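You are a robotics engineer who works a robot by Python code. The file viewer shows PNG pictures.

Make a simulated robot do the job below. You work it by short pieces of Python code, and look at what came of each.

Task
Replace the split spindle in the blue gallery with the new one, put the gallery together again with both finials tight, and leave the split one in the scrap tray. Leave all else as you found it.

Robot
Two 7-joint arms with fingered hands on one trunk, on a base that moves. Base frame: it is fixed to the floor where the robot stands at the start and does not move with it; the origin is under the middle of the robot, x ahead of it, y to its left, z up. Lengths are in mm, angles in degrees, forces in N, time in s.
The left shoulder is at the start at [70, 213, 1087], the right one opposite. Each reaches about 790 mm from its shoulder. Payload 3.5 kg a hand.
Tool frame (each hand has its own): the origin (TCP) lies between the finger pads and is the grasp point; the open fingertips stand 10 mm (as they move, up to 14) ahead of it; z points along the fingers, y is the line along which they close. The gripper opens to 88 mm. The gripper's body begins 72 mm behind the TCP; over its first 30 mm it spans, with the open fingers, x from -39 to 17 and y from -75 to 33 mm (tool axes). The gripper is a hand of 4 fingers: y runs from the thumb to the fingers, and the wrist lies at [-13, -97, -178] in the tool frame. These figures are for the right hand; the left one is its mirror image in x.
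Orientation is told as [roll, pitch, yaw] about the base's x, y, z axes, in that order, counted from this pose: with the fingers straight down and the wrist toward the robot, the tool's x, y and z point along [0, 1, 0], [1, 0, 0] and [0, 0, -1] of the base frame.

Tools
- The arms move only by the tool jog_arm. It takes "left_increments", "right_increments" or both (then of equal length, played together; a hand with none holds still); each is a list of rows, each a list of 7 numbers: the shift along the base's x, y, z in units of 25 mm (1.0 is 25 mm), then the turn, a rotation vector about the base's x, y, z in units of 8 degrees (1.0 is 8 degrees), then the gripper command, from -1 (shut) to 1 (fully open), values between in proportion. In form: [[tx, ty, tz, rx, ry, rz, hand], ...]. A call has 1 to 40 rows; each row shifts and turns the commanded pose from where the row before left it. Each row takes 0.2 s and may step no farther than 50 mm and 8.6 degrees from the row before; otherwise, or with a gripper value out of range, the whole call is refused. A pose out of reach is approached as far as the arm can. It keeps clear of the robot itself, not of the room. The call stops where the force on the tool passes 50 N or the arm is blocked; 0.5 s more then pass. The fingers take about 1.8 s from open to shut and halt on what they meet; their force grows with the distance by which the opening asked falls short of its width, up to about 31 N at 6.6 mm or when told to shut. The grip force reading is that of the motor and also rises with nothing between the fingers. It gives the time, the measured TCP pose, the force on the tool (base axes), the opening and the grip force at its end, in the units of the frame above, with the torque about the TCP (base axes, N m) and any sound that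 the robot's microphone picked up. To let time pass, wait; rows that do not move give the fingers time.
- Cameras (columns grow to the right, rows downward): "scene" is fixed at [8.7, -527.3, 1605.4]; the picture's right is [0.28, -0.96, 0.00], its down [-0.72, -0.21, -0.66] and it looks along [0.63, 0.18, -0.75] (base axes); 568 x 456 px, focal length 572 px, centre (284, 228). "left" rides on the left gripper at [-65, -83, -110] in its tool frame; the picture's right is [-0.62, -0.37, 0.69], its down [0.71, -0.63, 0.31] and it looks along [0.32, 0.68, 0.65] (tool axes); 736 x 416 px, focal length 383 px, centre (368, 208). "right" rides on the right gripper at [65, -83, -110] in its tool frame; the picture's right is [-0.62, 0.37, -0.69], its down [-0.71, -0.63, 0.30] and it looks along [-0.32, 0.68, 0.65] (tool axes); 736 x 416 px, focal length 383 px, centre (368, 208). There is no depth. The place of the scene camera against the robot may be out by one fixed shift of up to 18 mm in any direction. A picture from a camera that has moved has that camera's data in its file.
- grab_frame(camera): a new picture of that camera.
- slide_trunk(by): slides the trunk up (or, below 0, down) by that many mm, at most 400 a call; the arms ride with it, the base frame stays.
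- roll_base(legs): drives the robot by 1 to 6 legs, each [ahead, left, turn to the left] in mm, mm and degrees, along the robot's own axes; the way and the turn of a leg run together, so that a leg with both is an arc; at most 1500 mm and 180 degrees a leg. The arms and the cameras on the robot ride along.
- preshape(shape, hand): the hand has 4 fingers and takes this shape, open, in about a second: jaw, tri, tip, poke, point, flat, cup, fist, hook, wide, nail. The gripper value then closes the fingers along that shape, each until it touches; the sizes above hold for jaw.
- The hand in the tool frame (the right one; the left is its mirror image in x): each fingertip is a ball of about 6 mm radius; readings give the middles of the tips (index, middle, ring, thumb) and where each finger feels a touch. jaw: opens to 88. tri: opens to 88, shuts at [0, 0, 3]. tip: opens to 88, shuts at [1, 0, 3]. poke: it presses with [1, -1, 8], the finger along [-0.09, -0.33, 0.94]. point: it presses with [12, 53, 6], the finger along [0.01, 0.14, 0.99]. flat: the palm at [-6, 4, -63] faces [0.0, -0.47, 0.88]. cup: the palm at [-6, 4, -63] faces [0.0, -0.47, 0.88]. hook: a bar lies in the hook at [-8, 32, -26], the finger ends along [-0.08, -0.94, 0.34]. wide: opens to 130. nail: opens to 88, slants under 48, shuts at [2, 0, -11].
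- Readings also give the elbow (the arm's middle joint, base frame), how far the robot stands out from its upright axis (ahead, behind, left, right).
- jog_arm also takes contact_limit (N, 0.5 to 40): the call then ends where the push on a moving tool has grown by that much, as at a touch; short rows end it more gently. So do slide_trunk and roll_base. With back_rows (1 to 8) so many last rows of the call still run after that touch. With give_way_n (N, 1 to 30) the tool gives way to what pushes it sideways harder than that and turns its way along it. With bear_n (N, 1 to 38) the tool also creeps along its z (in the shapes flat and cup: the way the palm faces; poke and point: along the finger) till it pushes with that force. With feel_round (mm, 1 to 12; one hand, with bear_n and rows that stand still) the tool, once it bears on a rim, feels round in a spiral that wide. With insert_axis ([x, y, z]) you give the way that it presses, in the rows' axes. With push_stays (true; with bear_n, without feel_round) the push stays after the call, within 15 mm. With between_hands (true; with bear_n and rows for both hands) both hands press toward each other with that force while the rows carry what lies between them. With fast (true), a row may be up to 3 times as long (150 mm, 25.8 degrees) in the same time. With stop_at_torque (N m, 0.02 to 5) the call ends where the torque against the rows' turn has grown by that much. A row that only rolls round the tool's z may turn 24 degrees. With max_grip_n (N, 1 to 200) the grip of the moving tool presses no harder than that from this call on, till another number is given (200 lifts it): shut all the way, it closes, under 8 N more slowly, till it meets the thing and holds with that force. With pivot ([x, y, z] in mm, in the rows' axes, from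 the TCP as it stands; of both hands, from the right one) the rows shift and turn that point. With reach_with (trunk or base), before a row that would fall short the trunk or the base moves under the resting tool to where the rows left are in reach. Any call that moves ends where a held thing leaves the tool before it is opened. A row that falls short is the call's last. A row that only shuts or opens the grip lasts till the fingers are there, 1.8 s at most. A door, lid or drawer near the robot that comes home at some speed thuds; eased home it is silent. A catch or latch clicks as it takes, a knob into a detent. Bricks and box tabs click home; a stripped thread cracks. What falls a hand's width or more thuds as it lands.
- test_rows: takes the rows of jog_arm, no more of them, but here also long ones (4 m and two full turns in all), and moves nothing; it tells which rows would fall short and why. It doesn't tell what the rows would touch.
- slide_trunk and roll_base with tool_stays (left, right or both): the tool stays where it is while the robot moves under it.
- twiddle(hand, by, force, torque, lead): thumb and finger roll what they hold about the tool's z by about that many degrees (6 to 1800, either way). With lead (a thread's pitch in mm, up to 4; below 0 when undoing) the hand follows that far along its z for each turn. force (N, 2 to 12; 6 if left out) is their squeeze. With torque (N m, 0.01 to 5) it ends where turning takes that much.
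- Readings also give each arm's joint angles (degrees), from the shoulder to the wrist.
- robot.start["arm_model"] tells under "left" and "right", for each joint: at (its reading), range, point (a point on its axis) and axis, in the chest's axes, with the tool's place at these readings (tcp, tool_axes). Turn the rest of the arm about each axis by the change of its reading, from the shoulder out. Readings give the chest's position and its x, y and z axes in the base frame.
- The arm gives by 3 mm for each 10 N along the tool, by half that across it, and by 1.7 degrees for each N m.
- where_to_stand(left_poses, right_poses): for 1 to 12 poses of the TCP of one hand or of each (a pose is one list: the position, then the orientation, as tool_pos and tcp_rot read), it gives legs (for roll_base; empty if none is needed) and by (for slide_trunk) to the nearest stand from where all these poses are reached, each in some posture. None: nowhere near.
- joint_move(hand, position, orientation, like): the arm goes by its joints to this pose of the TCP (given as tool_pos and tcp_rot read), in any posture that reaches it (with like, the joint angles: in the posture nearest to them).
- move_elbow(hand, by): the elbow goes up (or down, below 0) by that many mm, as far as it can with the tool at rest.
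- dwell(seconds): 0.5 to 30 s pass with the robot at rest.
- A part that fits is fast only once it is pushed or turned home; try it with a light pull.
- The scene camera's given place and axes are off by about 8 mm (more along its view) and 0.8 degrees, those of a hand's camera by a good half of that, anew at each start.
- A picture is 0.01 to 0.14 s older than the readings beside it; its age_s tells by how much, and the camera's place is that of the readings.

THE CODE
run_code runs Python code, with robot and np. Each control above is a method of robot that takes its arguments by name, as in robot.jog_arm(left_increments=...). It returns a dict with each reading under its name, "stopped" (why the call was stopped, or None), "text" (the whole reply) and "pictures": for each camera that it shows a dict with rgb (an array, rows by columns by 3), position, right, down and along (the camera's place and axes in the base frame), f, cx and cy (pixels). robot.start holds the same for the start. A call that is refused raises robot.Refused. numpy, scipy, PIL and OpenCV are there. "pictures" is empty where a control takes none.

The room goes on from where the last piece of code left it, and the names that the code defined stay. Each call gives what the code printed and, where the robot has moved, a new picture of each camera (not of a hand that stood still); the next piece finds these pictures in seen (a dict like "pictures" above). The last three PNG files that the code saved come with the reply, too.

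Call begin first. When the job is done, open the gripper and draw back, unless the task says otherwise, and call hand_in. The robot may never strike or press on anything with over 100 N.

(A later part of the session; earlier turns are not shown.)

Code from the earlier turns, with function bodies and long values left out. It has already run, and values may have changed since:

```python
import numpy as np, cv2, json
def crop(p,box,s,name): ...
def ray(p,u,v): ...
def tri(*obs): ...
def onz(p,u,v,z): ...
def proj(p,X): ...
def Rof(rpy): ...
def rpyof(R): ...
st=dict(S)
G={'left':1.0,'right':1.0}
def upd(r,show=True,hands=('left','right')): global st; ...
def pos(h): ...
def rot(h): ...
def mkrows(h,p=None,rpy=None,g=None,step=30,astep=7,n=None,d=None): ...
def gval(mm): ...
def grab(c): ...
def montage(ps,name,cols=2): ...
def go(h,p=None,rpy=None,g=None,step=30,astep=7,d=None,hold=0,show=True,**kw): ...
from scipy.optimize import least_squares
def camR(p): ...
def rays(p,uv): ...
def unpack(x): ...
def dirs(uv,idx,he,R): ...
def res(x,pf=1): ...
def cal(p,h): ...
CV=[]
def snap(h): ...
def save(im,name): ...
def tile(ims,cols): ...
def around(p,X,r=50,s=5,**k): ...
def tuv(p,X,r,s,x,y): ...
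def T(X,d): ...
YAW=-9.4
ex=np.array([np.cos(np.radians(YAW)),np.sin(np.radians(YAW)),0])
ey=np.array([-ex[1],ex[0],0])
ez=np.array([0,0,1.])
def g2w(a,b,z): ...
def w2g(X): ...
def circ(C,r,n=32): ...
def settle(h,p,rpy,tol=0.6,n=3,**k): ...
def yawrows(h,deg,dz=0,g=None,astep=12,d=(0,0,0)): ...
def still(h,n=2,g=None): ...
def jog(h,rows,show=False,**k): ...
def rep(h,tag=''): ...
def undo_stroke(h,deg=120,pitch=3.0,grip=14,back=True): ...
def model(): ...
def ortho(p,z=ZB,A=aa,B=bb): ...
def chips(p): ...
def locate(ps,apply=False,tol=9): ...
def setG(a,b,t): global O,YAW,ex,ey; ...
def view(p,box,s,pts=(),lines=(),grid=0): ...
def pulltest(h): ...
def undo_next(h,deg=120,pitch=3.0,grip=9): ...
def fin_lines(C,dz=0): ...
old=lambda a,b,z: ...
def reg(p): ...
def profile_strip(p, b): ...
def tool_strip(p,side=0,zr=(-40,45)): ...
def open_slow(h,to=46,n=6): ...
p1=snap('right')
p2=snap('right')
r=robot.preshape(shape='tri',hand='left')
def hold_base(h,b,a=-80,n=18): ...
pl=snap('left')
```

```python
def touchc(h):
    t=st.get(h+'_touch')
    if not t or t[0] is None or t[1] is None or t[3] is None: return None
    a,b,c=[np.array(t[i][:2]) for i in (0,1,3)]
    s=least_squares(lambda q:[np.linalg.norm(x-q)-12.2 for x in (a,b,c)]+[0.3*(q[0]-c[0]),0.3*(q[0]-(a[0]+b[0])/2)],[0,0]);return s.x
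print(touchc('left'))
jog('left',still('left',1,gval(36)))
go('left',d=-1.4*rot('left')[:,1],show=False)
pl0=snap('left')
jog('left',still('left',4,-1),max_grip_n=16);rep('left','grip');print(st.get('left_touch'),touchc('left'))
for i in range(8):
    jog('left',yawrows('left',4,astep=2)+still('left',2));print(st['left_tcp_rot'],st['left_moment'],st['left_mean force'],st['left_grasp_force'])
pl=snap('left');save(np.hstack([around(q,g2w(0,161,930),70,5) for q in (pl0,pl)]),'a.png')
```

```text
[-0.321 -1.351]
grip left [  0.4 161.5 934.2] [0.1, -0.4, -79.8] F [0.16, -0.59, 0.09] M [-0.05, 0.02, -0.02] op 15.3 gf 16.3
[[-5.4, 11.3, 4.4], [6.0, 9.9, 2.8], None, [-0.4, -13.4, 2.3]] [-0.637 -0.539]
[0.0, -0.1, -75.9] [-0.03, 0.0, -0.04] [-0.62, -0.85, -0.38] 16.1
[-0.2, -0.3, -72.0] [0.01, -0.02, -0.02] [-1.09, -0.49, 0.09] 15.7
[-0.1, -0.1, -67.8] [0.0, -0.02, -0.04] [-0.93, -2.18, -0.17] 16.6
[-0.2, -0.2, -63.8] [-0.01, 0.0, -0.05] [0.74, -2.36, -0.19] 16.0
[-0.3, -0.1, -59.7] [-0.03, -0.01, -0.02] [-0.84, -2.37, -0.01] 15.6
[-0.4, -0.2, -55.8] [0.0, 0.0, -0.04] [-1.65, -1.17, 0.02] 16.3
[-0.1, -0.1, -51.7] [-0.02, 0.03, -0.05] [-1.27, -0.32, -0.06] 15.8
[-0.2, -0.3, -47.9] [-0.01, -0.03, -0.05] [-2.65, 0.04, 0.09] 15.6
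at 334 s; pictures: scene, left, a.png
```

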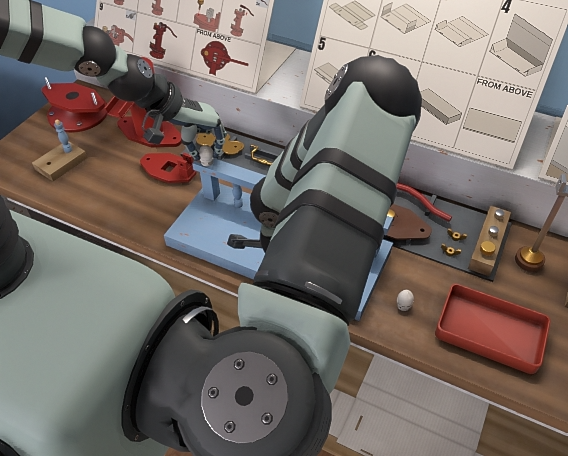

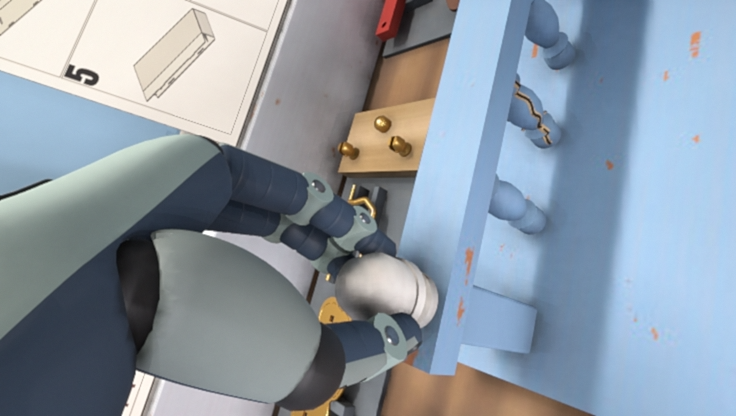

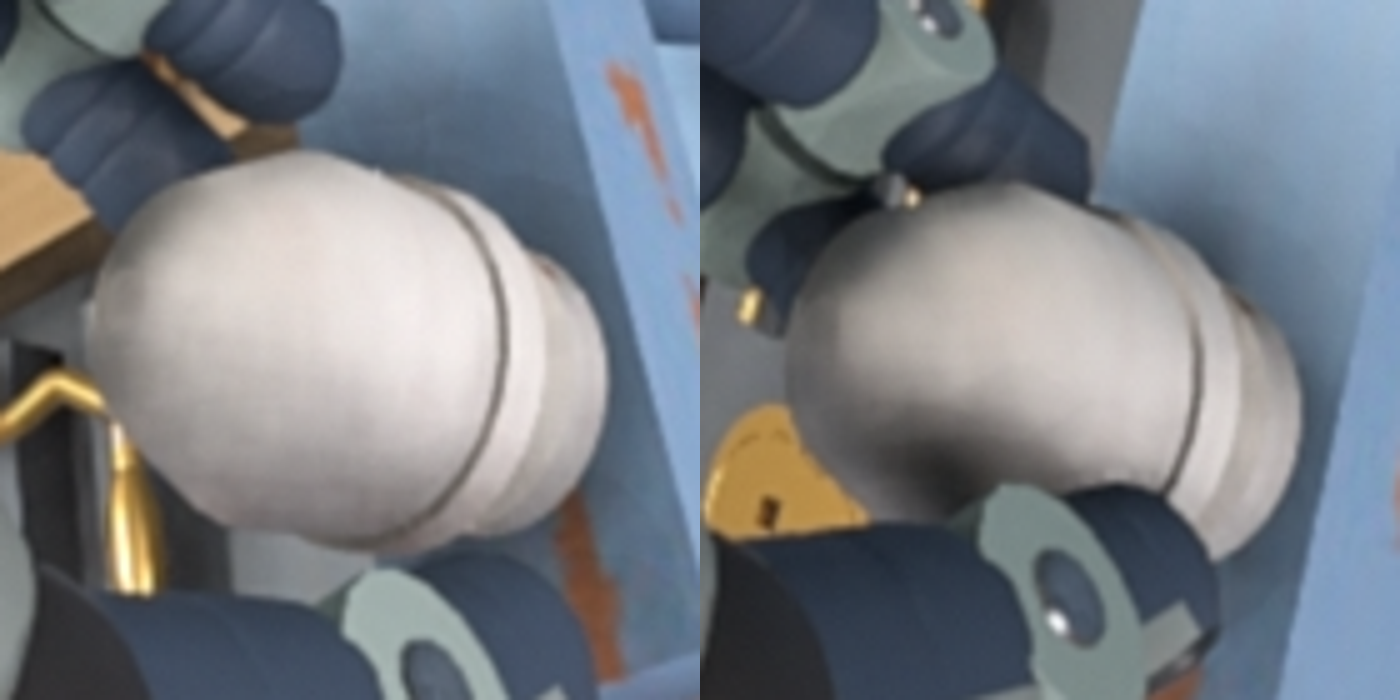

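```python
jog('left',yawrows('left',88,dz=0.4,astep=8)+still('left',3),max_grip_n=10);rep('left');print(touchc('left'))
turnsL=120
def stroke(h,deg=120,pitch=1.25,grip=10,pull=False,**k):
    jog(h,still(h,1,gval(40)))
    jog(h,yawrows(h,-deg,astep=8)+still(h,1))
    jog(h,still(h,3,-1),max_grip_n=grip);c0=touchc(h);R0_=rot(h)
    jog(h,yawrows(h,deg,dz=pitch*deg/360,astep=8)+still(h,4),**k);c1=touchc(h)
    w=lambda c,R: None if c is None else np.round((R[:,:2]@c)[:2],1)
    rep(h,'turned');print('    centre at grip',w(c0,R0_),'at end',w(c1,rot(h)))
    if pull: return pulltest(h)
for i in range(9):
    stroke('left');turnsL+=120
print(turnsL)
```

```text
left [  1.4 163.7 935.8] [0.0, -0.3, 40.5] F [-0.39, 2.95, -0.41] M [0.01, -0.04, -0.03] op 14.5 gf 10.1
[-0.376 -0.487]
turned left [ -0.7 161.  935.3] [-0.3, -0.3, 40.4] F [-2.59, 1.38, -0.26] M [0.0, 0.02, -0.03] op 20.3 gf 10.2
    centre at grip [-0.6 -0.8] at end [-0.2  0.8]
turned left [  0.1 162.1 935.1] [-0.1, 0.0, 40.2] F [-1.21, 2.15, -0.2] M [0.0, -0.04, -0.04] op 18.0 gf 10.4
    centre at grip [-1.  -0.7] at end [0.3 0.4]
turned left [  0.5 162.9 935.3] [-0.1, -0.3, 40.1] F [-0.38, 1.75, 0.09] M [0.04, 0.01, 0.0] op 19.2 gf 10.1
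    centre at grip [-0.6 -0.5] at end [-0.1  0.7]
turned left [ -0.  162.7 936.5] [0.0, -0.1, 40.1] F [2.05, 0.46, 1.42] M [-0.01, -0.02, -0.05] op 17.8 gf 10.2
    centre at grip [1.2 0.1] at end [ 0.8 -0.6]
turned left [  0.3 162.4 934.4] [0.0, -0.2, 40.4] F [0.85, 2.33, 0.2] M [0.0, -0.02, -0.04] op 16.6 gf 10.3
    centre at grip [0.7 0.2] at end [0.4 0.5]
turned left [  0.3 162.8 935. ] [-0.4, 0.0, 40.2] F [-0.28, 2.02, 0.52] M [-0.01, 0.0, -0.06] op 16.2 gf 10.1
    centre at grip [-0.4  0.1] at end [-0.1  0.3]
turned left [  0.  162.  933.8] [0.1, -0.1, 40.1] F [1.4, 0.65, 0.34] M [0.0, 0.03, 0.0] op 16.5 gf 9.9
    centre at grip [-0.2 -0.2] at end [ 0.  -0.3]
turned left [ -0.  162.8 934.8] [0.0, -0.1, 40.2] F [-1.9, 1.26, 0.02] M [0.0, 0.04, -0.03] op 18.6 gf 9.8
    centre at grip [ 0.4 -1. ] at end [-0.3 -0. ]
turned left [ -1.  162.7 934.7] [-0.1, -0.3, 40.1] F [-2.17, 2.09, 0.23] M [0.01, 0.05, -0.01] op 18.5 gf 10.2
    centre at grip [-0.4 -1.2] at end [ 1.5 -0.5]
1200
at 446 s; pictures: scene, left
```

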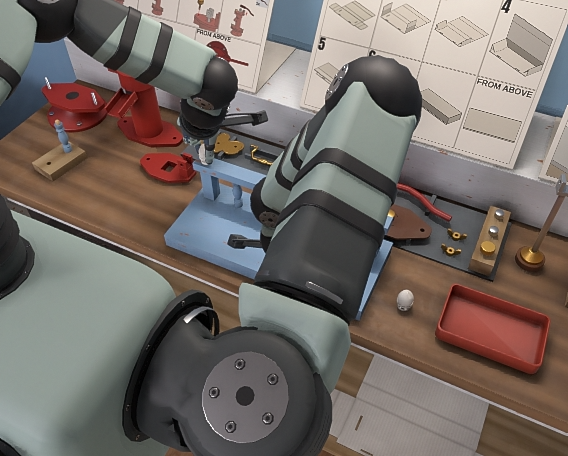

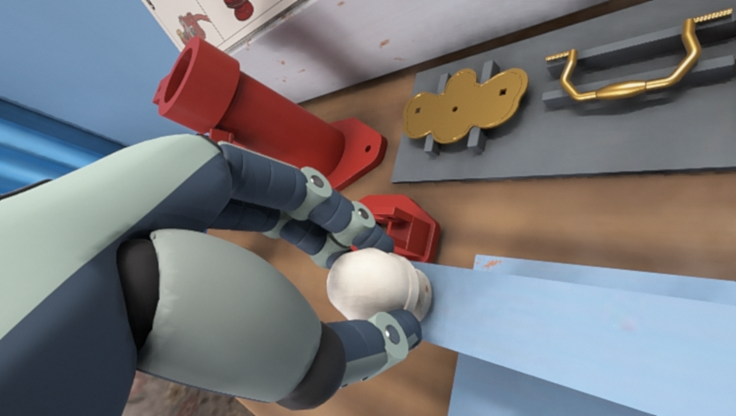

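```python
jog('left',still('left',1,gval(40)))
go('left',d=[0,0,3.5],show=False)
for i in range(4):
    free=stroke('left',pull=True);turnsL+=120
    if free: break
print(free,turnsL);rep('left')
pl=snap('left');save(tool_strip(pl),'a.png')
```

```text
turned left [ -0.4 161.5 939.8] [-0.1, 0.0, 40.2] F [1.25, 0.84, 0.13] M [0.01, -0.05, -0.05] op 18.0 gf 7.9
    centre at grip [0.  0.5] at end [0.5 0. ]
   pull 0.13 -2.8
turned left [  0.3 163.8 937.8] [0.1, 0.0, 40.0] F [0.16, 1.9, 0.14] M [-0.01, 0.0, -0.01] op 17.8 gf 10.2
    centre at grip [-1.2 -0.8] at end [ 0.3 -1. ]
   pull 0.14 -2.22
turned left [ -0.  161.7 939.5] [-0.1, 0.1, 40.1] F [-0.27, 0.74, 0.43] M [0.0, -0.02, 0.0] op 16.8 gf 8.1
    centre at grip [-0.9 -0.4] at end [ 0.8 -0.1]
   pull 0.43 -0.34 -0.41
True 1560
 left [  0.7 164.7 941.9] [-0.2, 0.1, 40.1] F [0.16, 0.33, -0.41] M [0.01, -0.01, -0.02] op 18.0 gf 8.7
at 487 s; pictures: scene, left, a.png
```

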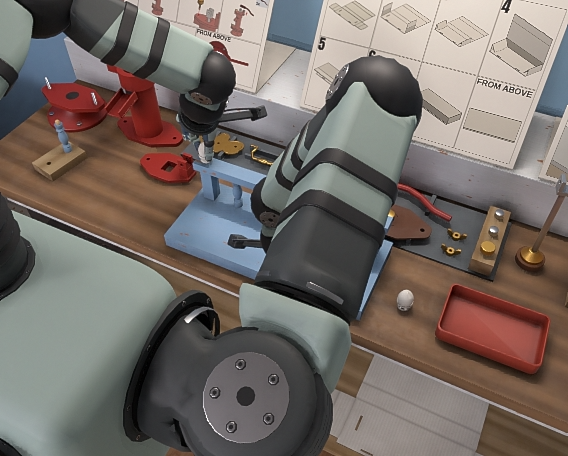

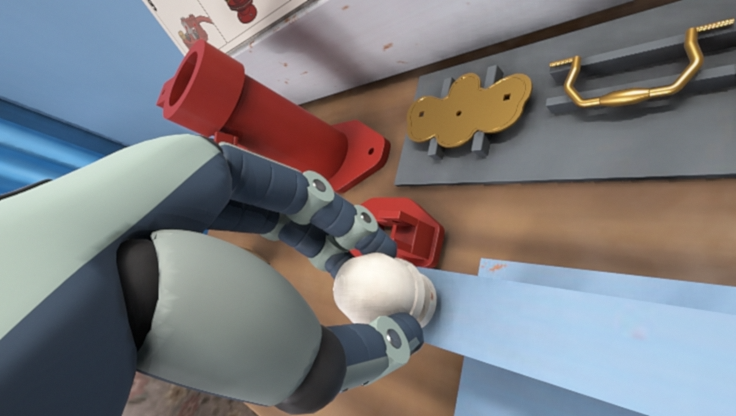

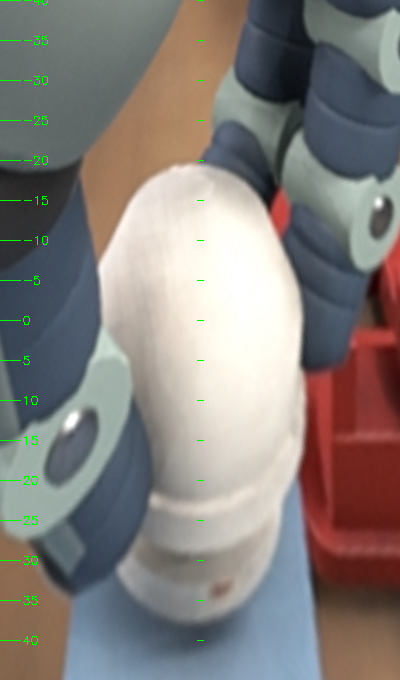

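```python
for i in range(3):
    jog('left',[[0,0,1.5/25,0,0,0,-1]]*2+still('left',3),contact_limit=4);rep('left')
    if st['stopped']: break
if not st['stopped']:
    jog('left',[[0,0,3/25,0,0,0,-1]]*8+still('left',3),contact_limit=4);rep('left')
pl=snap('left');print(st.get('left_touch'));save(around(pl,g2w(0,161,940),100,4),'a.png')
```

```text
left [  0.5 162.7 944.7] [-0.1, 0.1, 40.1] F [-0.36, 0.02, -0.33] M [-0.01, 0.01, 0.0] op 18.0 gf 8.2
 left [ -0.2 162.8 948.6] [-0.1, 0.1, 40.1] F [-0.1, -0.21, 0.18] M [0.02, -0.02, -0.02] op 18.0 gf 8.9
 left [  0.2 163.7 950.6] [-0.1, 0.1, 40.1] F [0.18, -0.13, -0.35] M [0.0, 0.04, 0.01] op 17.4 gf 8.6
 left [ -0.2 162.9 974.2] [-0.1, 0.1, 40.1] F [0.47, 0.29, -0.2] M [0.03, 0.03, -0.01] op 17.5 gf 9.6
[[-6.9, 11.5, 4.4], [5.9, 9.3, 2.9], None, [-1.1, -12.9, 2.7]]
at 493 s; pictures: scene, left, a.png
```

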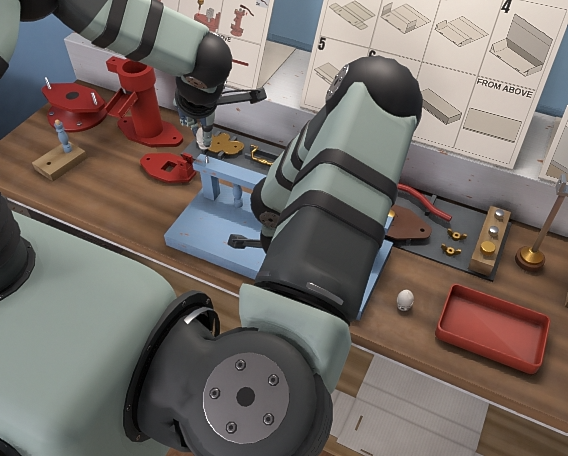

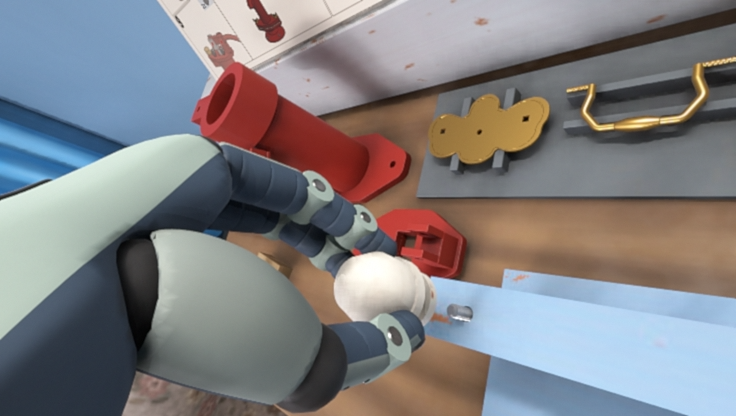

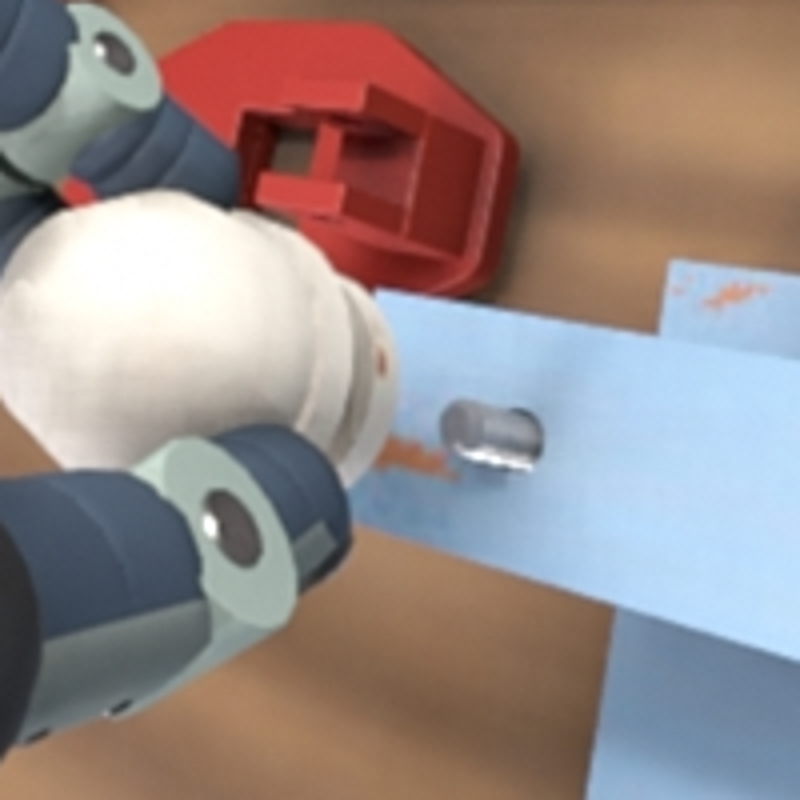

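```python
for uv in [(380,250),(440,228),(459,190),(376,240),(415,160)]: print('red plate',w2g(onz(CV[10],*uv,808)))
print('bench edge',w2g(onz(CV[0],736,207,801)),w2g(onz(CV[0],450,375,801)))
print('block',[np.round(w2g(onz(CV[1],*uv,828))) for uv in [(404,173),(419,236),(380,256),(396,231),(386,197)]])
go('left',g2w(-85,250,975),(0,0,YAW),step=15,astep=6,show=False)
go('left',g2w(-85,250,845),(0,0,YAW),step=15,hold=2,show=False);rep('left')
```

```text
red plate [ 45.127 360.002 808.   ]
red plate [  5.39  285.703 808.   ]
red plate [ 21.392 244.697 808.   ]
red plate [ 60.28  358.003 808.   ]
red plate [ 99.321 259.352 808.   ]
bench edge [-147.503  194.424  801.   ] [-151.422  403.095  801.   ]
block [array([ -3., 472., 828.]), array([-89., 489., 828.]), array([-77., 546., 828.]), array([-64., 513., 828.]), array([-12., 508., 828.])]
 left [-83.5 253.  846.7] [-0.2, 0.0, -8.9] F [0.72, -0.09, 0.02] M [0.0, 0.01, -0.01] op 16.7 gf 9.8
at 498 s; pictures: scene, left
```

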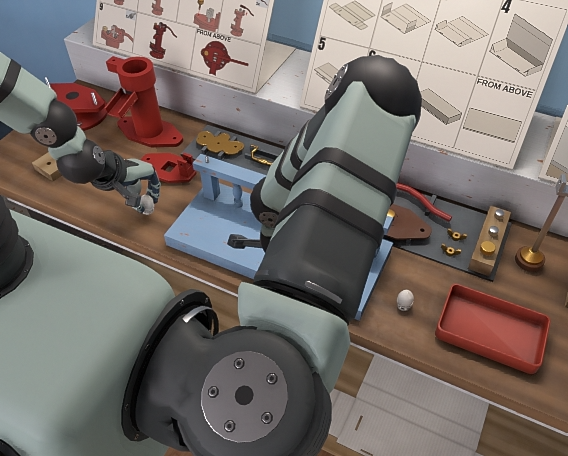

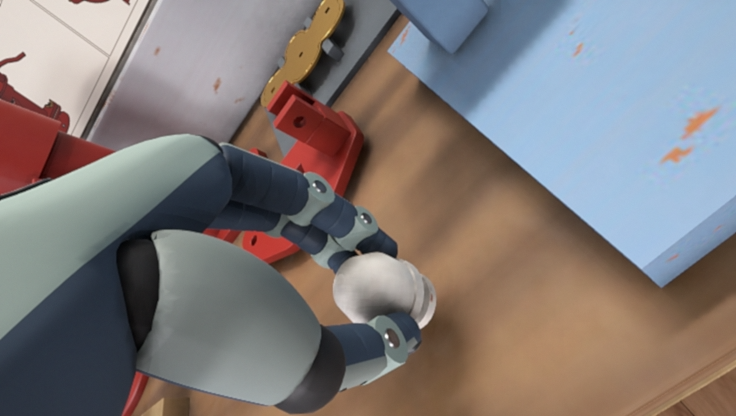

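```python
jog('left',[[0,0,-1/25,0,0,0,-1]]*35,contact_limit=1.5)
jog('left',still('left',4));rep('left');print(st.get('left_touch'))
open_slow('left');rep('left');FLpark=pos('left').copy();FLpark[2]=801
p1=snap('left')
go('left',d=[0,0,60],step=12,hold=2,show=False)
p2=snap('left')
save(np.hstack([around(q,FLpark+[0,0,20],60,5,lines=fin_lines(FLpark)) for q in (p1,p2)]),'a.png')
go('right',d=[0,0,20],step=5,show=False)
go('right',g2w(-80,-70,990),(0,0,YAW),show=False,hold=2);rep('right')
```

```text
!! stopped stopped in row 27 (left hand): the force on the tool changed by as much as was asked; the commanded pose now lies on the row's line, as far along as the tool got
 left [-84.7 252.3 821.5] [-0.2, 0.0, -8.9] F [0.31, 0.11, -0.18] M [-0.02, 0.04, 0.02] op 16.9 gf 10.2
[[-7.0, 9.4, 3.5], [6.4, 10.6, 3.1], None, [0.4, -13.5, 2.0]]
 left [-84.7 252.3 821.5] [-0.2, 0.0, -8.9] F [0.13, 0.02, 0.13] M [0.0, 0.03, -0.01] op 44.7 gf 0.1
 right [-79.5 -71.1 988.7] [0.0, 0.1, -8.9] F [-0.21, -0.13, 0.31] M [-0.01, 0.01, 0.0] op 26.3 gf 0.0
at 513 s; pictures: scene, right, left, a.png
```

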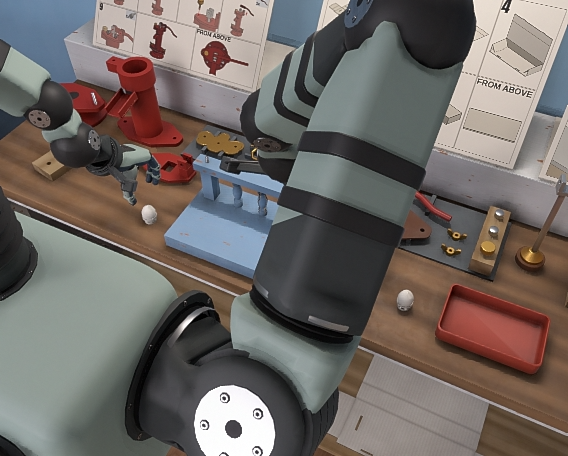

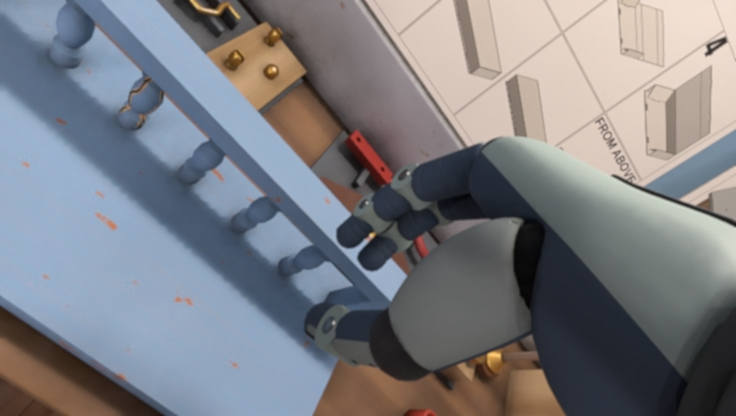

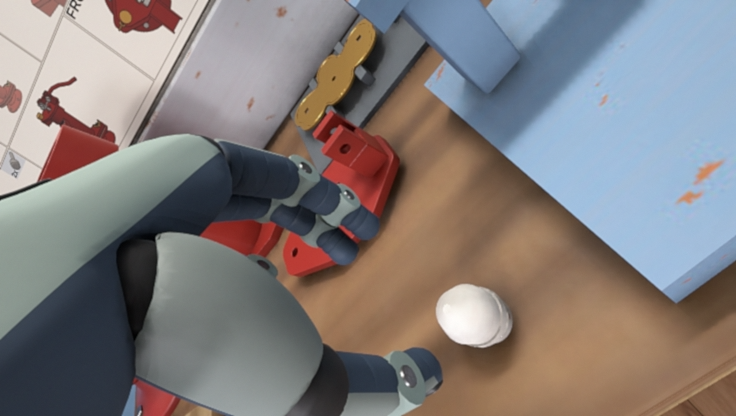

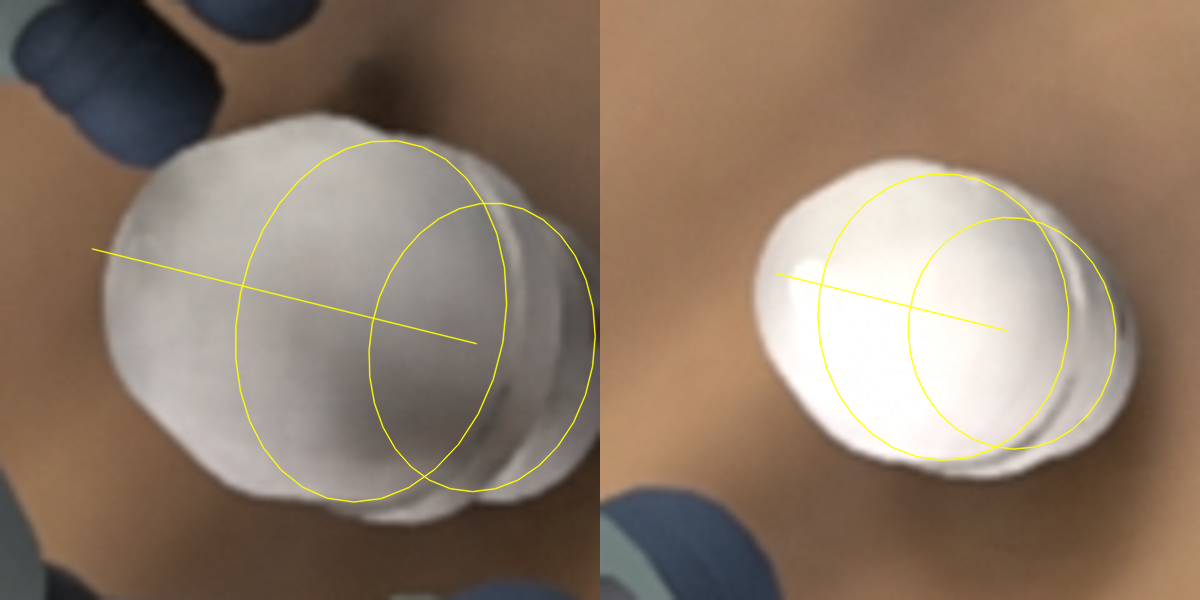

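```python
FLpark=FLpark-2.5*ex-0.5*ey
def jog2(L,R,show=False,**k):
    r=robot.jog_arm(left_increments=[[float(x) for x in q] for q in L],right_increments=[[float(x) for x in q] for q in R],**k);upd(r,show)
    for kk,v in r.items():
        if 'reach' in kk or 'sound' in kk or 'heard' in kk: print('  !!',kk,v)
    if r['stopped']: print('  !! stopped',r['stopped'])
    return r
def go2(pl=None,pr=None,rpy=None,dl=None,dr=None,g=None,step=25,hold=2,**k):
    if g is not None: G['left']=G['right']=g
    n=max(len(mkrows('left',pl,rpy,step=step,d=dl)),len(mkrows('right',pr,rpy,step=step,d=dr)))
    return jog2(mkrows('left',pl,rpy,n=n,d=dl)+still('left',hold),mkrows('right',pr,rpy,n=n,d=dr)+still('right',hold),**k)
def rep2(t=''): rep('left',t);rep('right',t)
go('left',d=[0,0,105],show=False)
go2(g2w(-70,130,975),g2w(-70,-130,975),(0,0,YAW),g=gval(50))
acc=[]
for i in range(3):
    go2(dl=-6*ez,dr=-6*ez)
    acc+=[locate(snap('left')),locate(snap('right'))]
acc=np.array(acc);print(acc[::2].mean(0),acc[1::2].mean(0));rep2()
```

```text
gallery shift a,b,deg [ 0.739 -1.137  0.144] n 6 res 0.02
gallery shift a,b,deg [-0.117  0.157  0.045] n 5 res 0.05
gallery shift a,b,deg [0.008 1.02  0.094] n 6 res 0.04
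gallery shift a,b,deg [-1.186  1.652  0.126] n 5 res 0.1
gallery shift a,b,deg [0.058 0.801 0.199] n 6 res 0.02
gallery shift a,b,deg [-0.025  0.051  0.115] n 5 res 0.04
[0.269 0.228 0.146] [-0.443  0.62   0.095]
 left [-73.6 130.7 958.7] [0.2, 0.3, -9.0] F [-0.05, -0.13, 0.28] M [0.01, -0.01, 0.0] op 48.2 gf 0.1
 right [ -71.2 -130.3  959.1] [0.1, 0.1, -8.9] F [-0.15, 0.26, 0.03] M [-0.01, -0.01, 0.02] op 48.8 gf 0.1
at 519 s; pictures: scene, right, left
```

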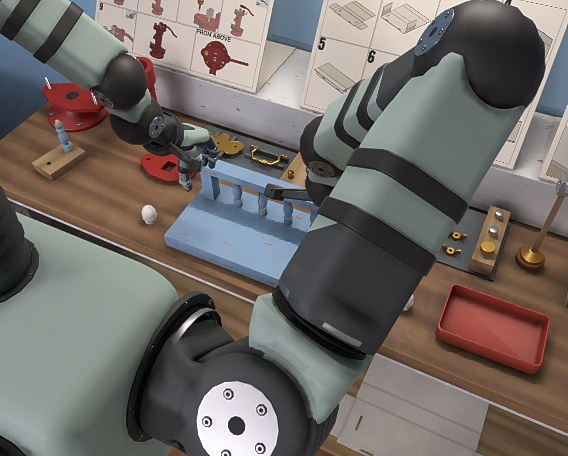

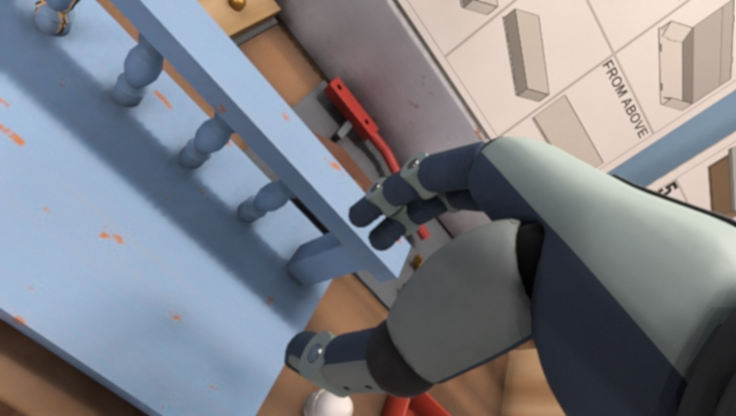

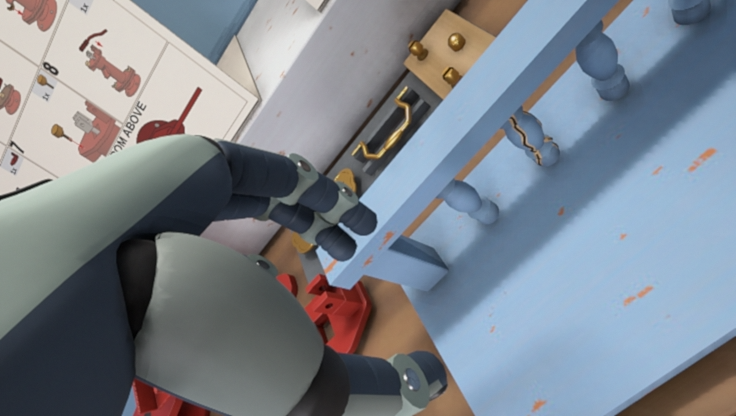

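```python
setG(0,0.4,0.12)
def descend(targets,n=4,**k):
    "targets: {hand: pos}; goes down in n calls from above, correcting by the mean reading"
    hs=list(targets);rem={h:np.array([0,0,targets[h][2]-pos(h)[2]]) for h in hs};est={h:[pos(h)+rem[h]] for h in hs}
    for i in range(n):
        d={}
        for h in hs:
            corr=(targets[h]-np.mean(est[h],0)) if i in (0,n-2,n-1) else np.zeros(3)
            s=rem[h]/(n-i);rem[h]=rem[h]-s;d[h]=s+corr;est[h]=[e+corr for e in est[h]]
        if len(hs)==2: go2(dl=d['left'],dr=d['right'],step=6,**k)
        else: go(hs[0],d=d[hs[0]],step=6,hold=2,show=False,**k)
        if st['stopped']: return False
        for h in hs: est[h].append(pos(h)+rem[h])
    for h in hs: print(h,'estimated at',np.round(w2g(np.mean(est[h],0)),1))
    return True
go2(g2w(0,130,950),g2w(0,-130,950),(0,0,YAW))
descend({'left':g2w(0,130,908.5),'right':g2w(0,-130,908.5)},contact_limit=4);rep2()
G['left']=G['right']=-1
jog2(still('left',4),still('right',4),max_grip_n=12);rep2('grip');print(st.get('left_touch'),st.get('right_touch'))
gl=snap('left');gr=snap('right')
```

```text
gallery now [ 672.287 -313.328    0.   ] -8.89
left estimated at [ -0.1 129.9 908.5]
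right estimated at [  -0.2 -130.   908.5]
 left [ -0.3 129.7 908.4] [0.0, -0.2, -8.9] F [0.11, -0.02, -0.01] M [0.02, -0.02, -0.02] op 48.2 gf 0.0
 right [  -0.8 -130.2  908.7] [0.2, -0.4, -9.0] F [-0.01, 0.06, 0.17] M [0.0, 0.0, -0.01] op 48.8 gf 0.1
grip left [ -0.6 130.7 908.6] [0.0, -0.3, -9.0] F [1.28, -0.19, 0.19] M [-0.03, -0.02, -0.04] op 21.9 gf 11.5
grip right [   0.1 -130.7  909. ] [0.2, -0.4, -9.0] F [0.95, 0.12, 0.07] M [-0.04, -0.04, 0.01] op 21.9 gf 11.7
[[-7.2, 13.2, 3.5], [8.0, 12.3, 3.8], None, [0.1, -14.5, 2.2]] [[7.0, 13.0, 4.8], [-7.2, 12.7, 2.4], None, [0.1, -15.2, 1.3]]
at 527 s; pictures: scene, right, left
```

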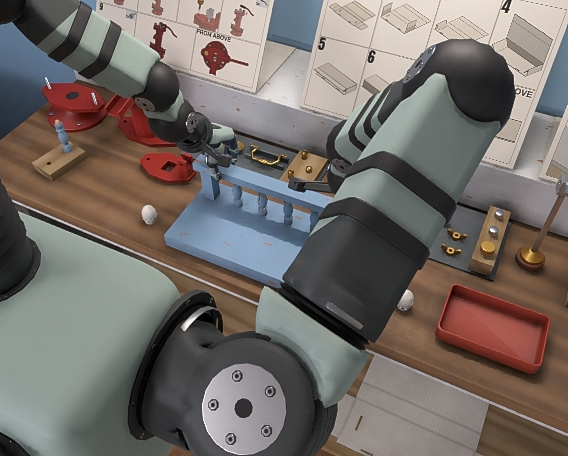

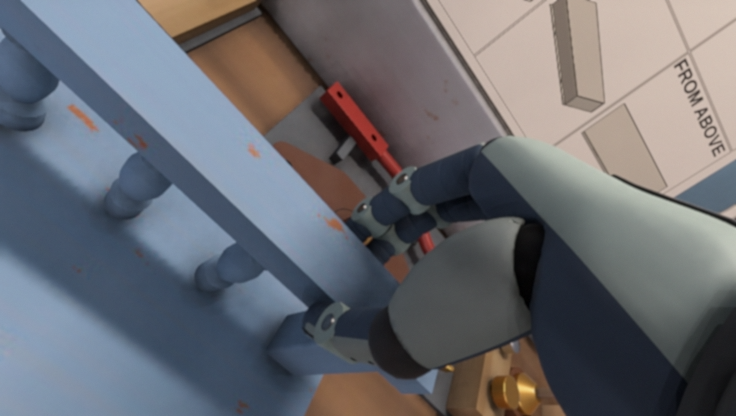

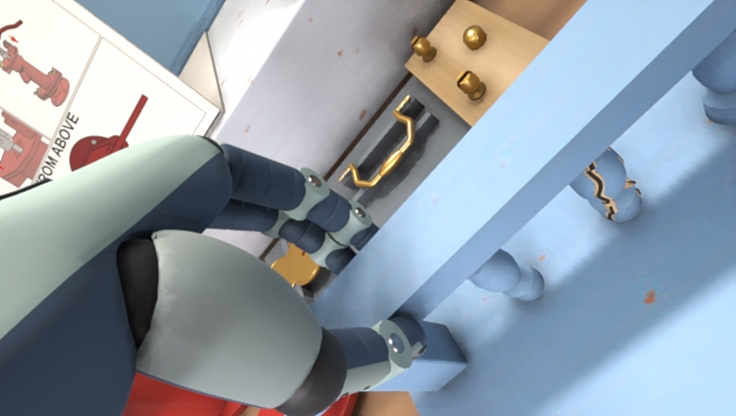

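```python
go2(dl=0.4*ex,dr=0.4*ex,hold=3);rep2()
for i in range(3):
    go2(dl=2*ez,dr=2*ez,step=1,hold=3,contact_limit=5);rep2()
    if st['stopped']: break
hl=snap('left');hr=snap('right');s=grab('scene');save(view(s,(180,140,400,280),5),'a.png')
```

```text
left [ -0.6 130.7 908.5] [0.0, -0.2, -9.0] F [2.27, -1.07, 0.48] M [0.0, -0.04, -0.02] op 22.2 gf 12.2
 right [   0.1 -130.7  908.8] [0.2, -0.3, -9.0] F [1.92, -0.19, -0.01] M [-0.05, -0.03, -0.02] op 22.5 gf 11.7
 left [ -0.3 129.8 909.6] [0.0, -0.2, -9.0] F [2.37, -0.23, -1.49] M [0.03, 0.0, 0.0] op 22.4 gf 12.0
 right [   0.5 -129.5  910.3] [0.2, -0.3, -9.1] F [1.45, -0.6, -0.52] M [-0.04, -0.01, 0.02] op 22.4 gf 12.1
 left [  0.8 130.2 912.3] [0.0, -0.2, -9.0] F [0.58, -0.16, -1.24] M [-0.01, 0.01, -0.01] op 22.3 gf 12.5
 right [   1.1 -129.9  912.7] [0.2, -0.3, -9.0] F [1.03, -0.06, -0.8] M [-0.03, 0.0, -0.02] op 22.4 gf 11.4
 left [  0.7 129.4 914.6] [0.0, -0.2, -8.9] F [0.21, 1.19, -0.43] M [0.01, -0.02, -0.06] op 22.2 gf 12.2
 right [   0.  -128.8  916.4] [0.2, -0.3, -9.0] F [0.68, -1.53, -0.84] M [0.0, -0.04, -0.03] op 22.4 gf 12.2
at 532 s; pictures: scene, right, left, a.png
```

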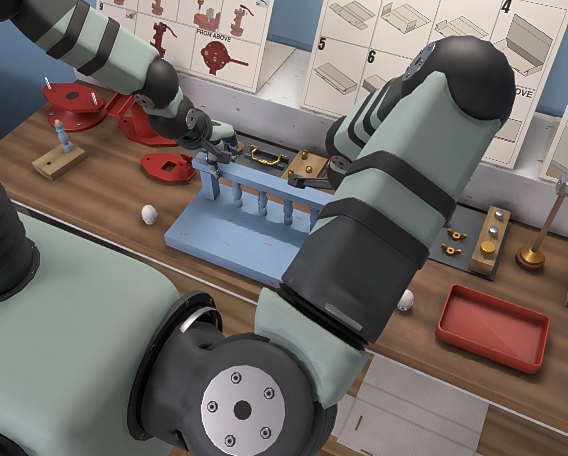

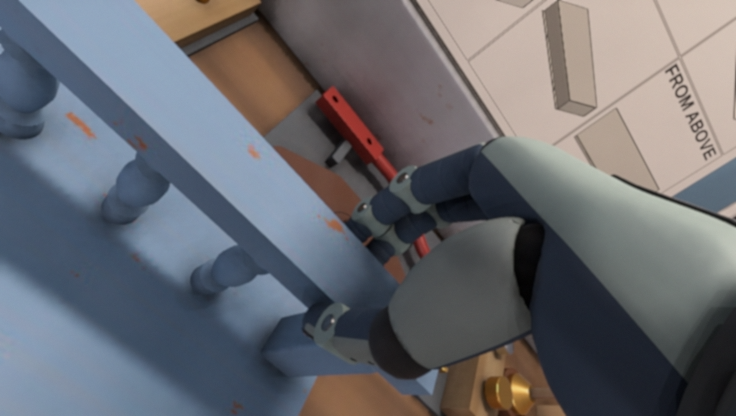

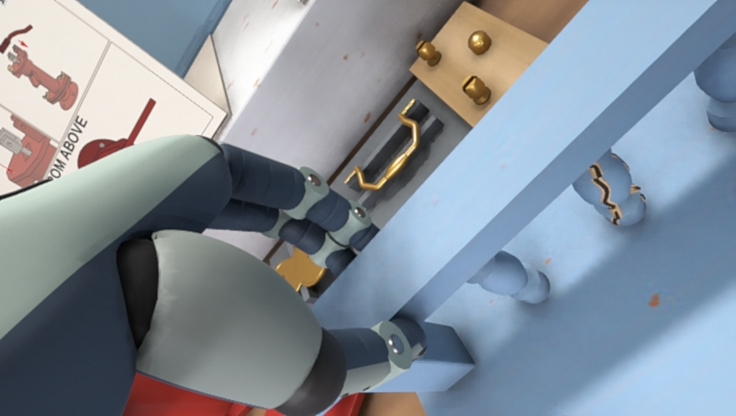

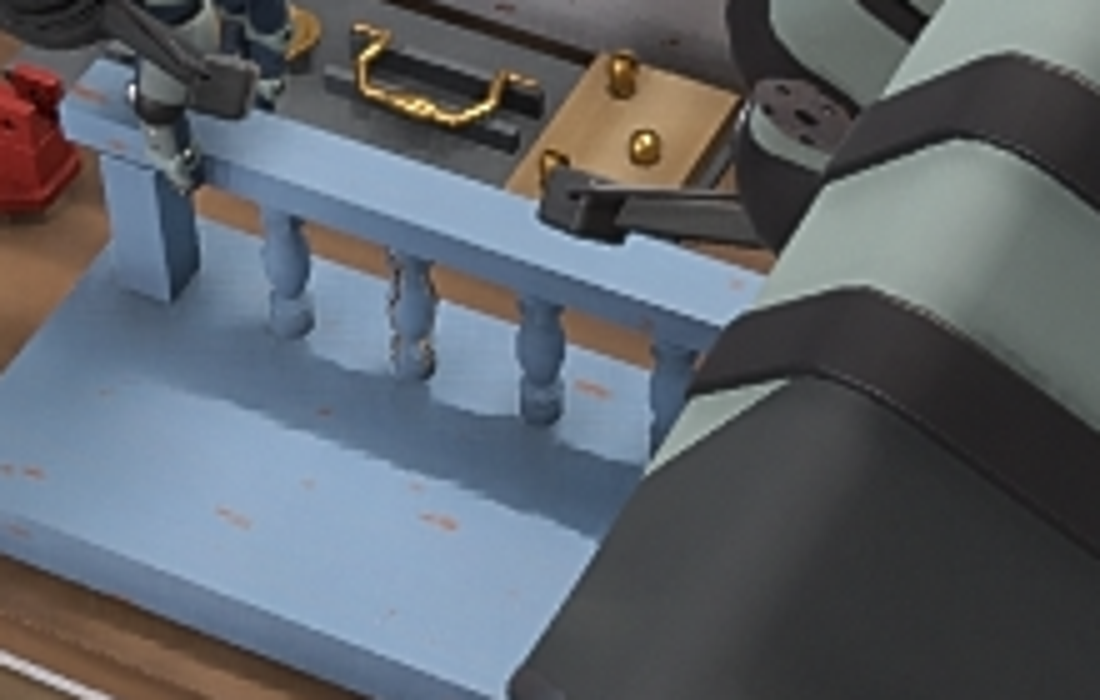

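```python
log=[]
for i in range(5):
    go2(dl=8*ez,dr=8*ez,step=2,hold=3,contact_limit=5);rep2();log.append((w2g(pos('left')),w2g(pos('right'))))
    if st['stopped']: break
hl=snap('left');hr=snap('right');s=grab('scene');save(view(s,(180,130,400,270),5),'a.png')
```

```text
left [ -0.1 128.4 923.1] [0.0, -0.2, -8.9] F [2.32, 0.04, -1.46] M [0.03, -0.01, 0.03] op 22.2 gf 12.1
 right [   1.5 -130.   923.1] [0.2, -0.3, -9.0] F [0.63, -0.65, -0.98] M [0.0, 0.0, -0.02] op 22.4 gf 12.6
 left [  1.3 128.8 929.4] [0.0, -0.2, -8.9] F [1.2, 0.13, -0.5] M [-0.01, 0.03, 0.0] op 22.2 gf 11.9
 right [   0.4 -129.3  931.6] [0.2, -0.3, -9.0] F [-0.34, -0.17, -0.63] M [-0.03, -0.02, 0.03] op 22.4 gf 12.1
 left [ -1.  129.9 938.6] [0.0, -0.2, -9.0] F [-0.03, -0.66, -0.5] M [0.04, 0.01, 0.0] op 22.2 gf 12.2
 right [   1.5 -131.1  939.4] [0.2, -0.3, -9.0] F [0.19, 0.96, -0.53] M [0.03, -0.04, 0.03] op 22.4 gf 12.7
 left [ -0.3 129.3 947.3] [0.0, -0.2, -9.0] F [-0.03, -1.0, -0.42] M [0.0, 0.01, 0.02] op 21.9 gf 12.1
 right [   2.2 -129.8  946.7] [0.3, -0.3, -9.0] F [0.19, 0.91, -0.35] M [0.02, -0.03, 0.02] op 22.4 gf 12.0
 left [ -0.3 130.6 955.8] [-0.1, -0.2, -9.0] F [-0.06, -1.19, -0.78] M [0.01, -0.01, -0.02] op 21.9 gf 12.0
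 right [   1.4 -128.7  955.9] [0.2, -0.3, -9.0] F [0.39, 1.17, -0.38] M [0.03, -0.05, 0.01] op 22.4 gf 12.2
at 540 s; pictures: scene, right, left, a.png
```

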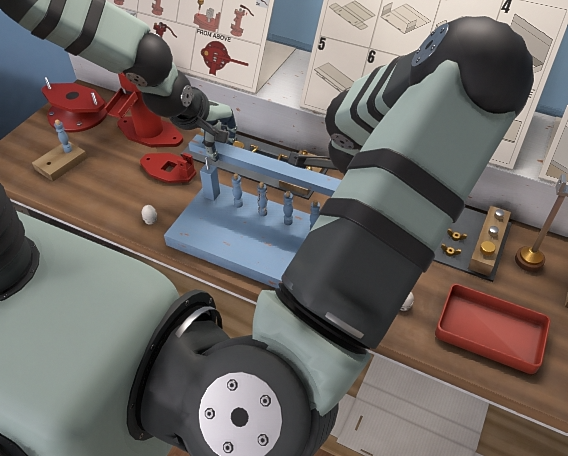

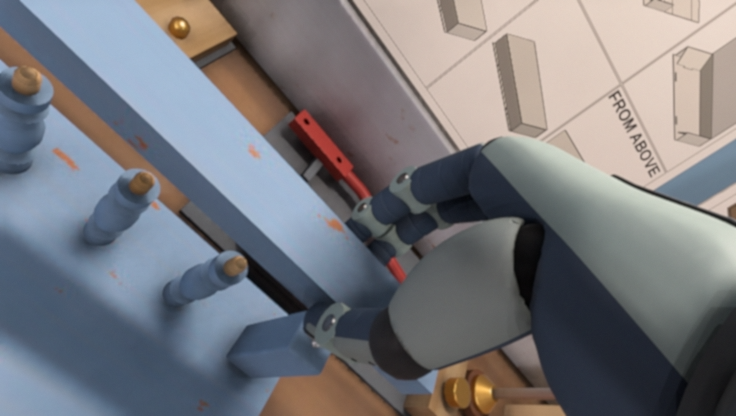

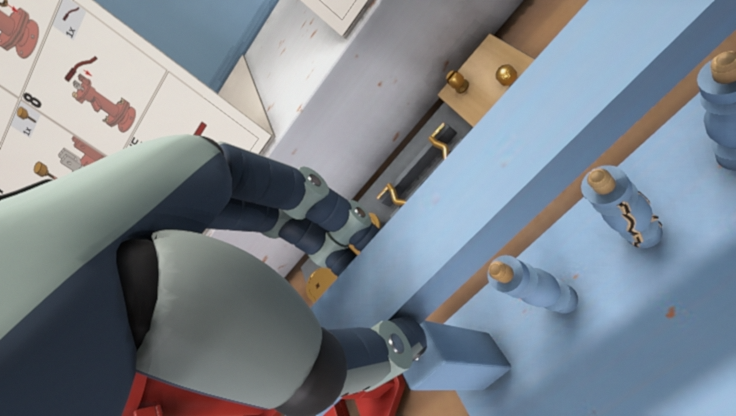

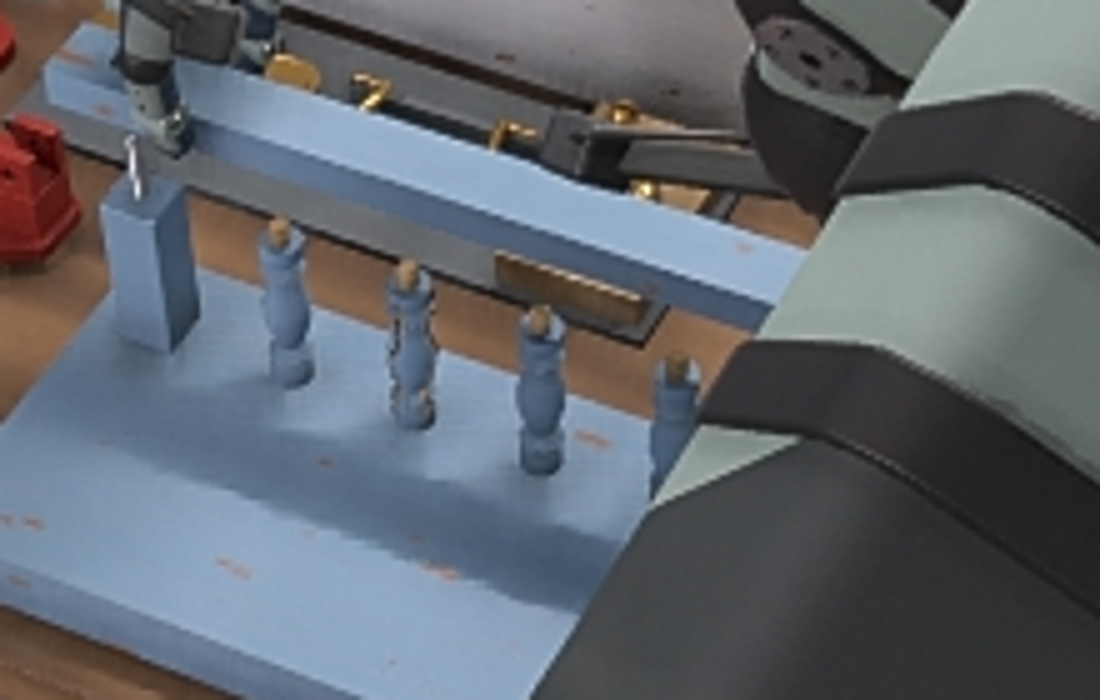

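```python
go2(dl=-90*ex,dr=-90*ex,step=12);rep2()
go2(dl=-105*ez,dr=-105*ez,step=12,hold=3,contact_limit=6);rep2()
jog2([[0,0,-1/25,0,0,0,-1]]*16,[[0,0,-1/25,0,0,0,-1]]*16,contact_limit=2)
jog2(still('left',4),still('right',4));rep2();print(st.get('left_touch'),st.get('right_touch'))
```

```text
left [-90.1 129.4 954.7] [0.0, -0.2, -9.0] F [-0.46, -0.76, -0.17] M [0.01, 0.0, -0.01] op 21.9 gf 11.8
 right [ -89.5 -129.2  955.6] [0.2, -0.3, -9.0] F [-0.22, 1.17, -0.29] M [0.01, -0.02, 0.02] op 22.4 gf 12.3
 left [-90.2 130.7 850.2] [0.0, -0.2, -9.0] F [-0.04, -0.36, -0.83] M [-0.02, 0.0, 0.01] op 20.8 gf 11.7
 right [ -88.7 -130.4  847.4] [0.2, -0.3, -9.0] F [-0.07, 0.14, -0.39] M [0.01, 0.01, 0.06] op 22.4 gf 11.8
  !! stopped stopped in row 12 (left hand): the force on the tool changed by as much as was asked; the commanded pose now lies on the row's line, as far along as the tool got
 left [-92.  129.6 838.8] [-0.1, -0.2, -9.0] F [-0.17, -0.57, 0.68] M [0.0, -0.01, -0.03] op 20.8 gf 11.5
 right [ -89.3 -130.2  840.5] [0.2, -0.3, -9.0] F [0.39, 0.75, -0.81] M [-0.01, 0.03, 0.02] op 22.4 gf 12.0
[[-7.3, 13.1, 3.6], [8.1, 13.5, 4.2], None, [0.1, -15.9, 1.7]] [[7.0, 12.4, 3.3], [-7.6, 13.3, 2.5], None, [-0.4, -15.7, 1.0]]
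at 551 s; pictures: scene, right, left
```

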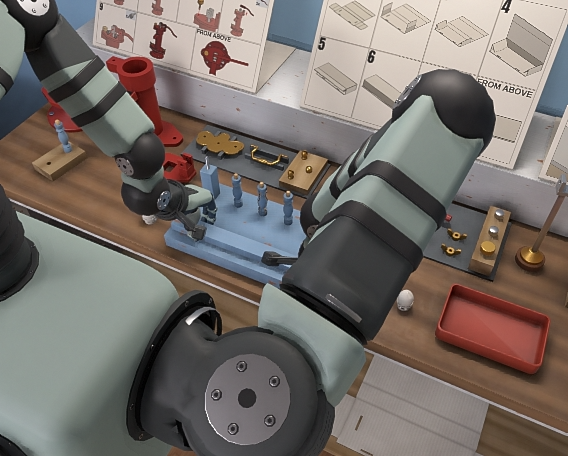

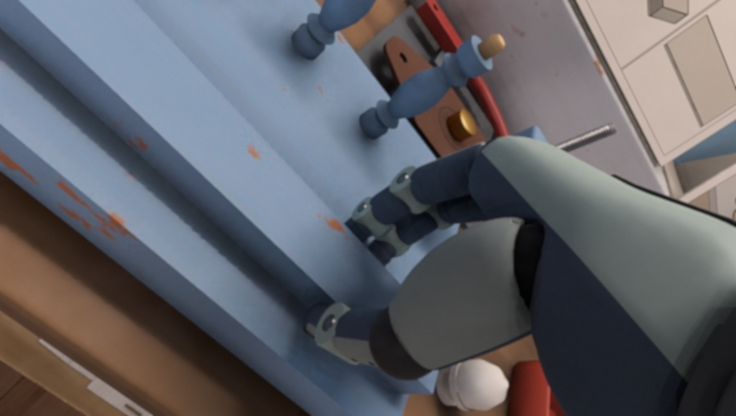

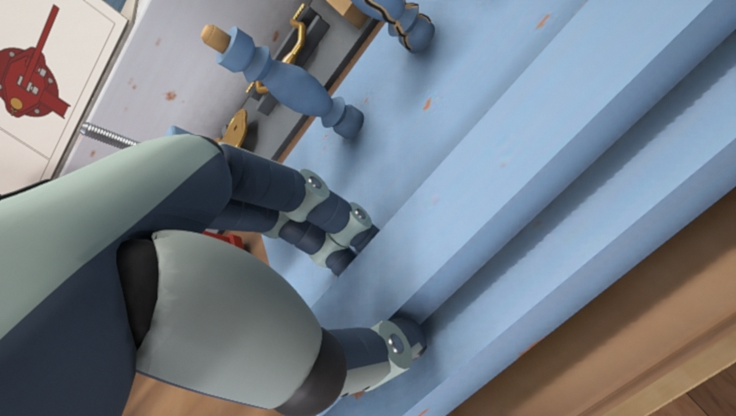

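```python
jog('right',[[0,0,-0.5/25,0,0,0,-1]]*3+still('right',3),contact_limit=1.5);rep('right')
G['left']=G['right']=gval(46)
rows=[[0,0,0,0,0,0,gval(24+22*(i+1)/6)] for i in range(6)]+still('left',2)
jog2(rows,rows);rep2()
go2(dl=60*ez,dr=60*ez,step=10);
A1=[snap('left'),snap('right')]
go2(g2w(-90,130,960),g2w(-90,-130,960),(0,0,YAW))
A2=[snap('left'),snap('right')]
for q in A1+A2: locate(q)
```

```text
!! stopped stopped in row 4 (right hand): the force on the tool changed by as much as was asked; the commanded pose now lies on the row's line, as far along as the tool got
 right [ -89.8 -130.2  840.1] [0.2, -0.3, -9.1] F [0.39, 0.75, -0.81] M [-0.02, -0.04, -0.07] op 21.7 gf 11.8
 left [-91.9 129.7 838.6] [0.0, -0.2, -8.9] F [0.1, -0.1, 0.17] M [-0.02, 0.03, -0.03] op 44.4 gf 0.1
 right [ -89.8 -129.8  840.2] [0.2, -0.3, -9.0] F [0.06, -0.06, -0.09] M [0.0, -0.01, 0.02] op 44.6 gf 0.1
gallery shift a,b,deg [ 0.135 -0.287  0.013] n 5 res 0.05
gallery shift a,b,deg [ 0.678  0.801 -0.093] n 3 res 0.0
gallery shift a,b,deg [-1.923  0.232 -0.084] n 7 res 0.2
gallery shift a,b,deg [-0.411 -0.071 -0.077] n 5 res 0.09
at 559 s; pictures: scene, right, left
```

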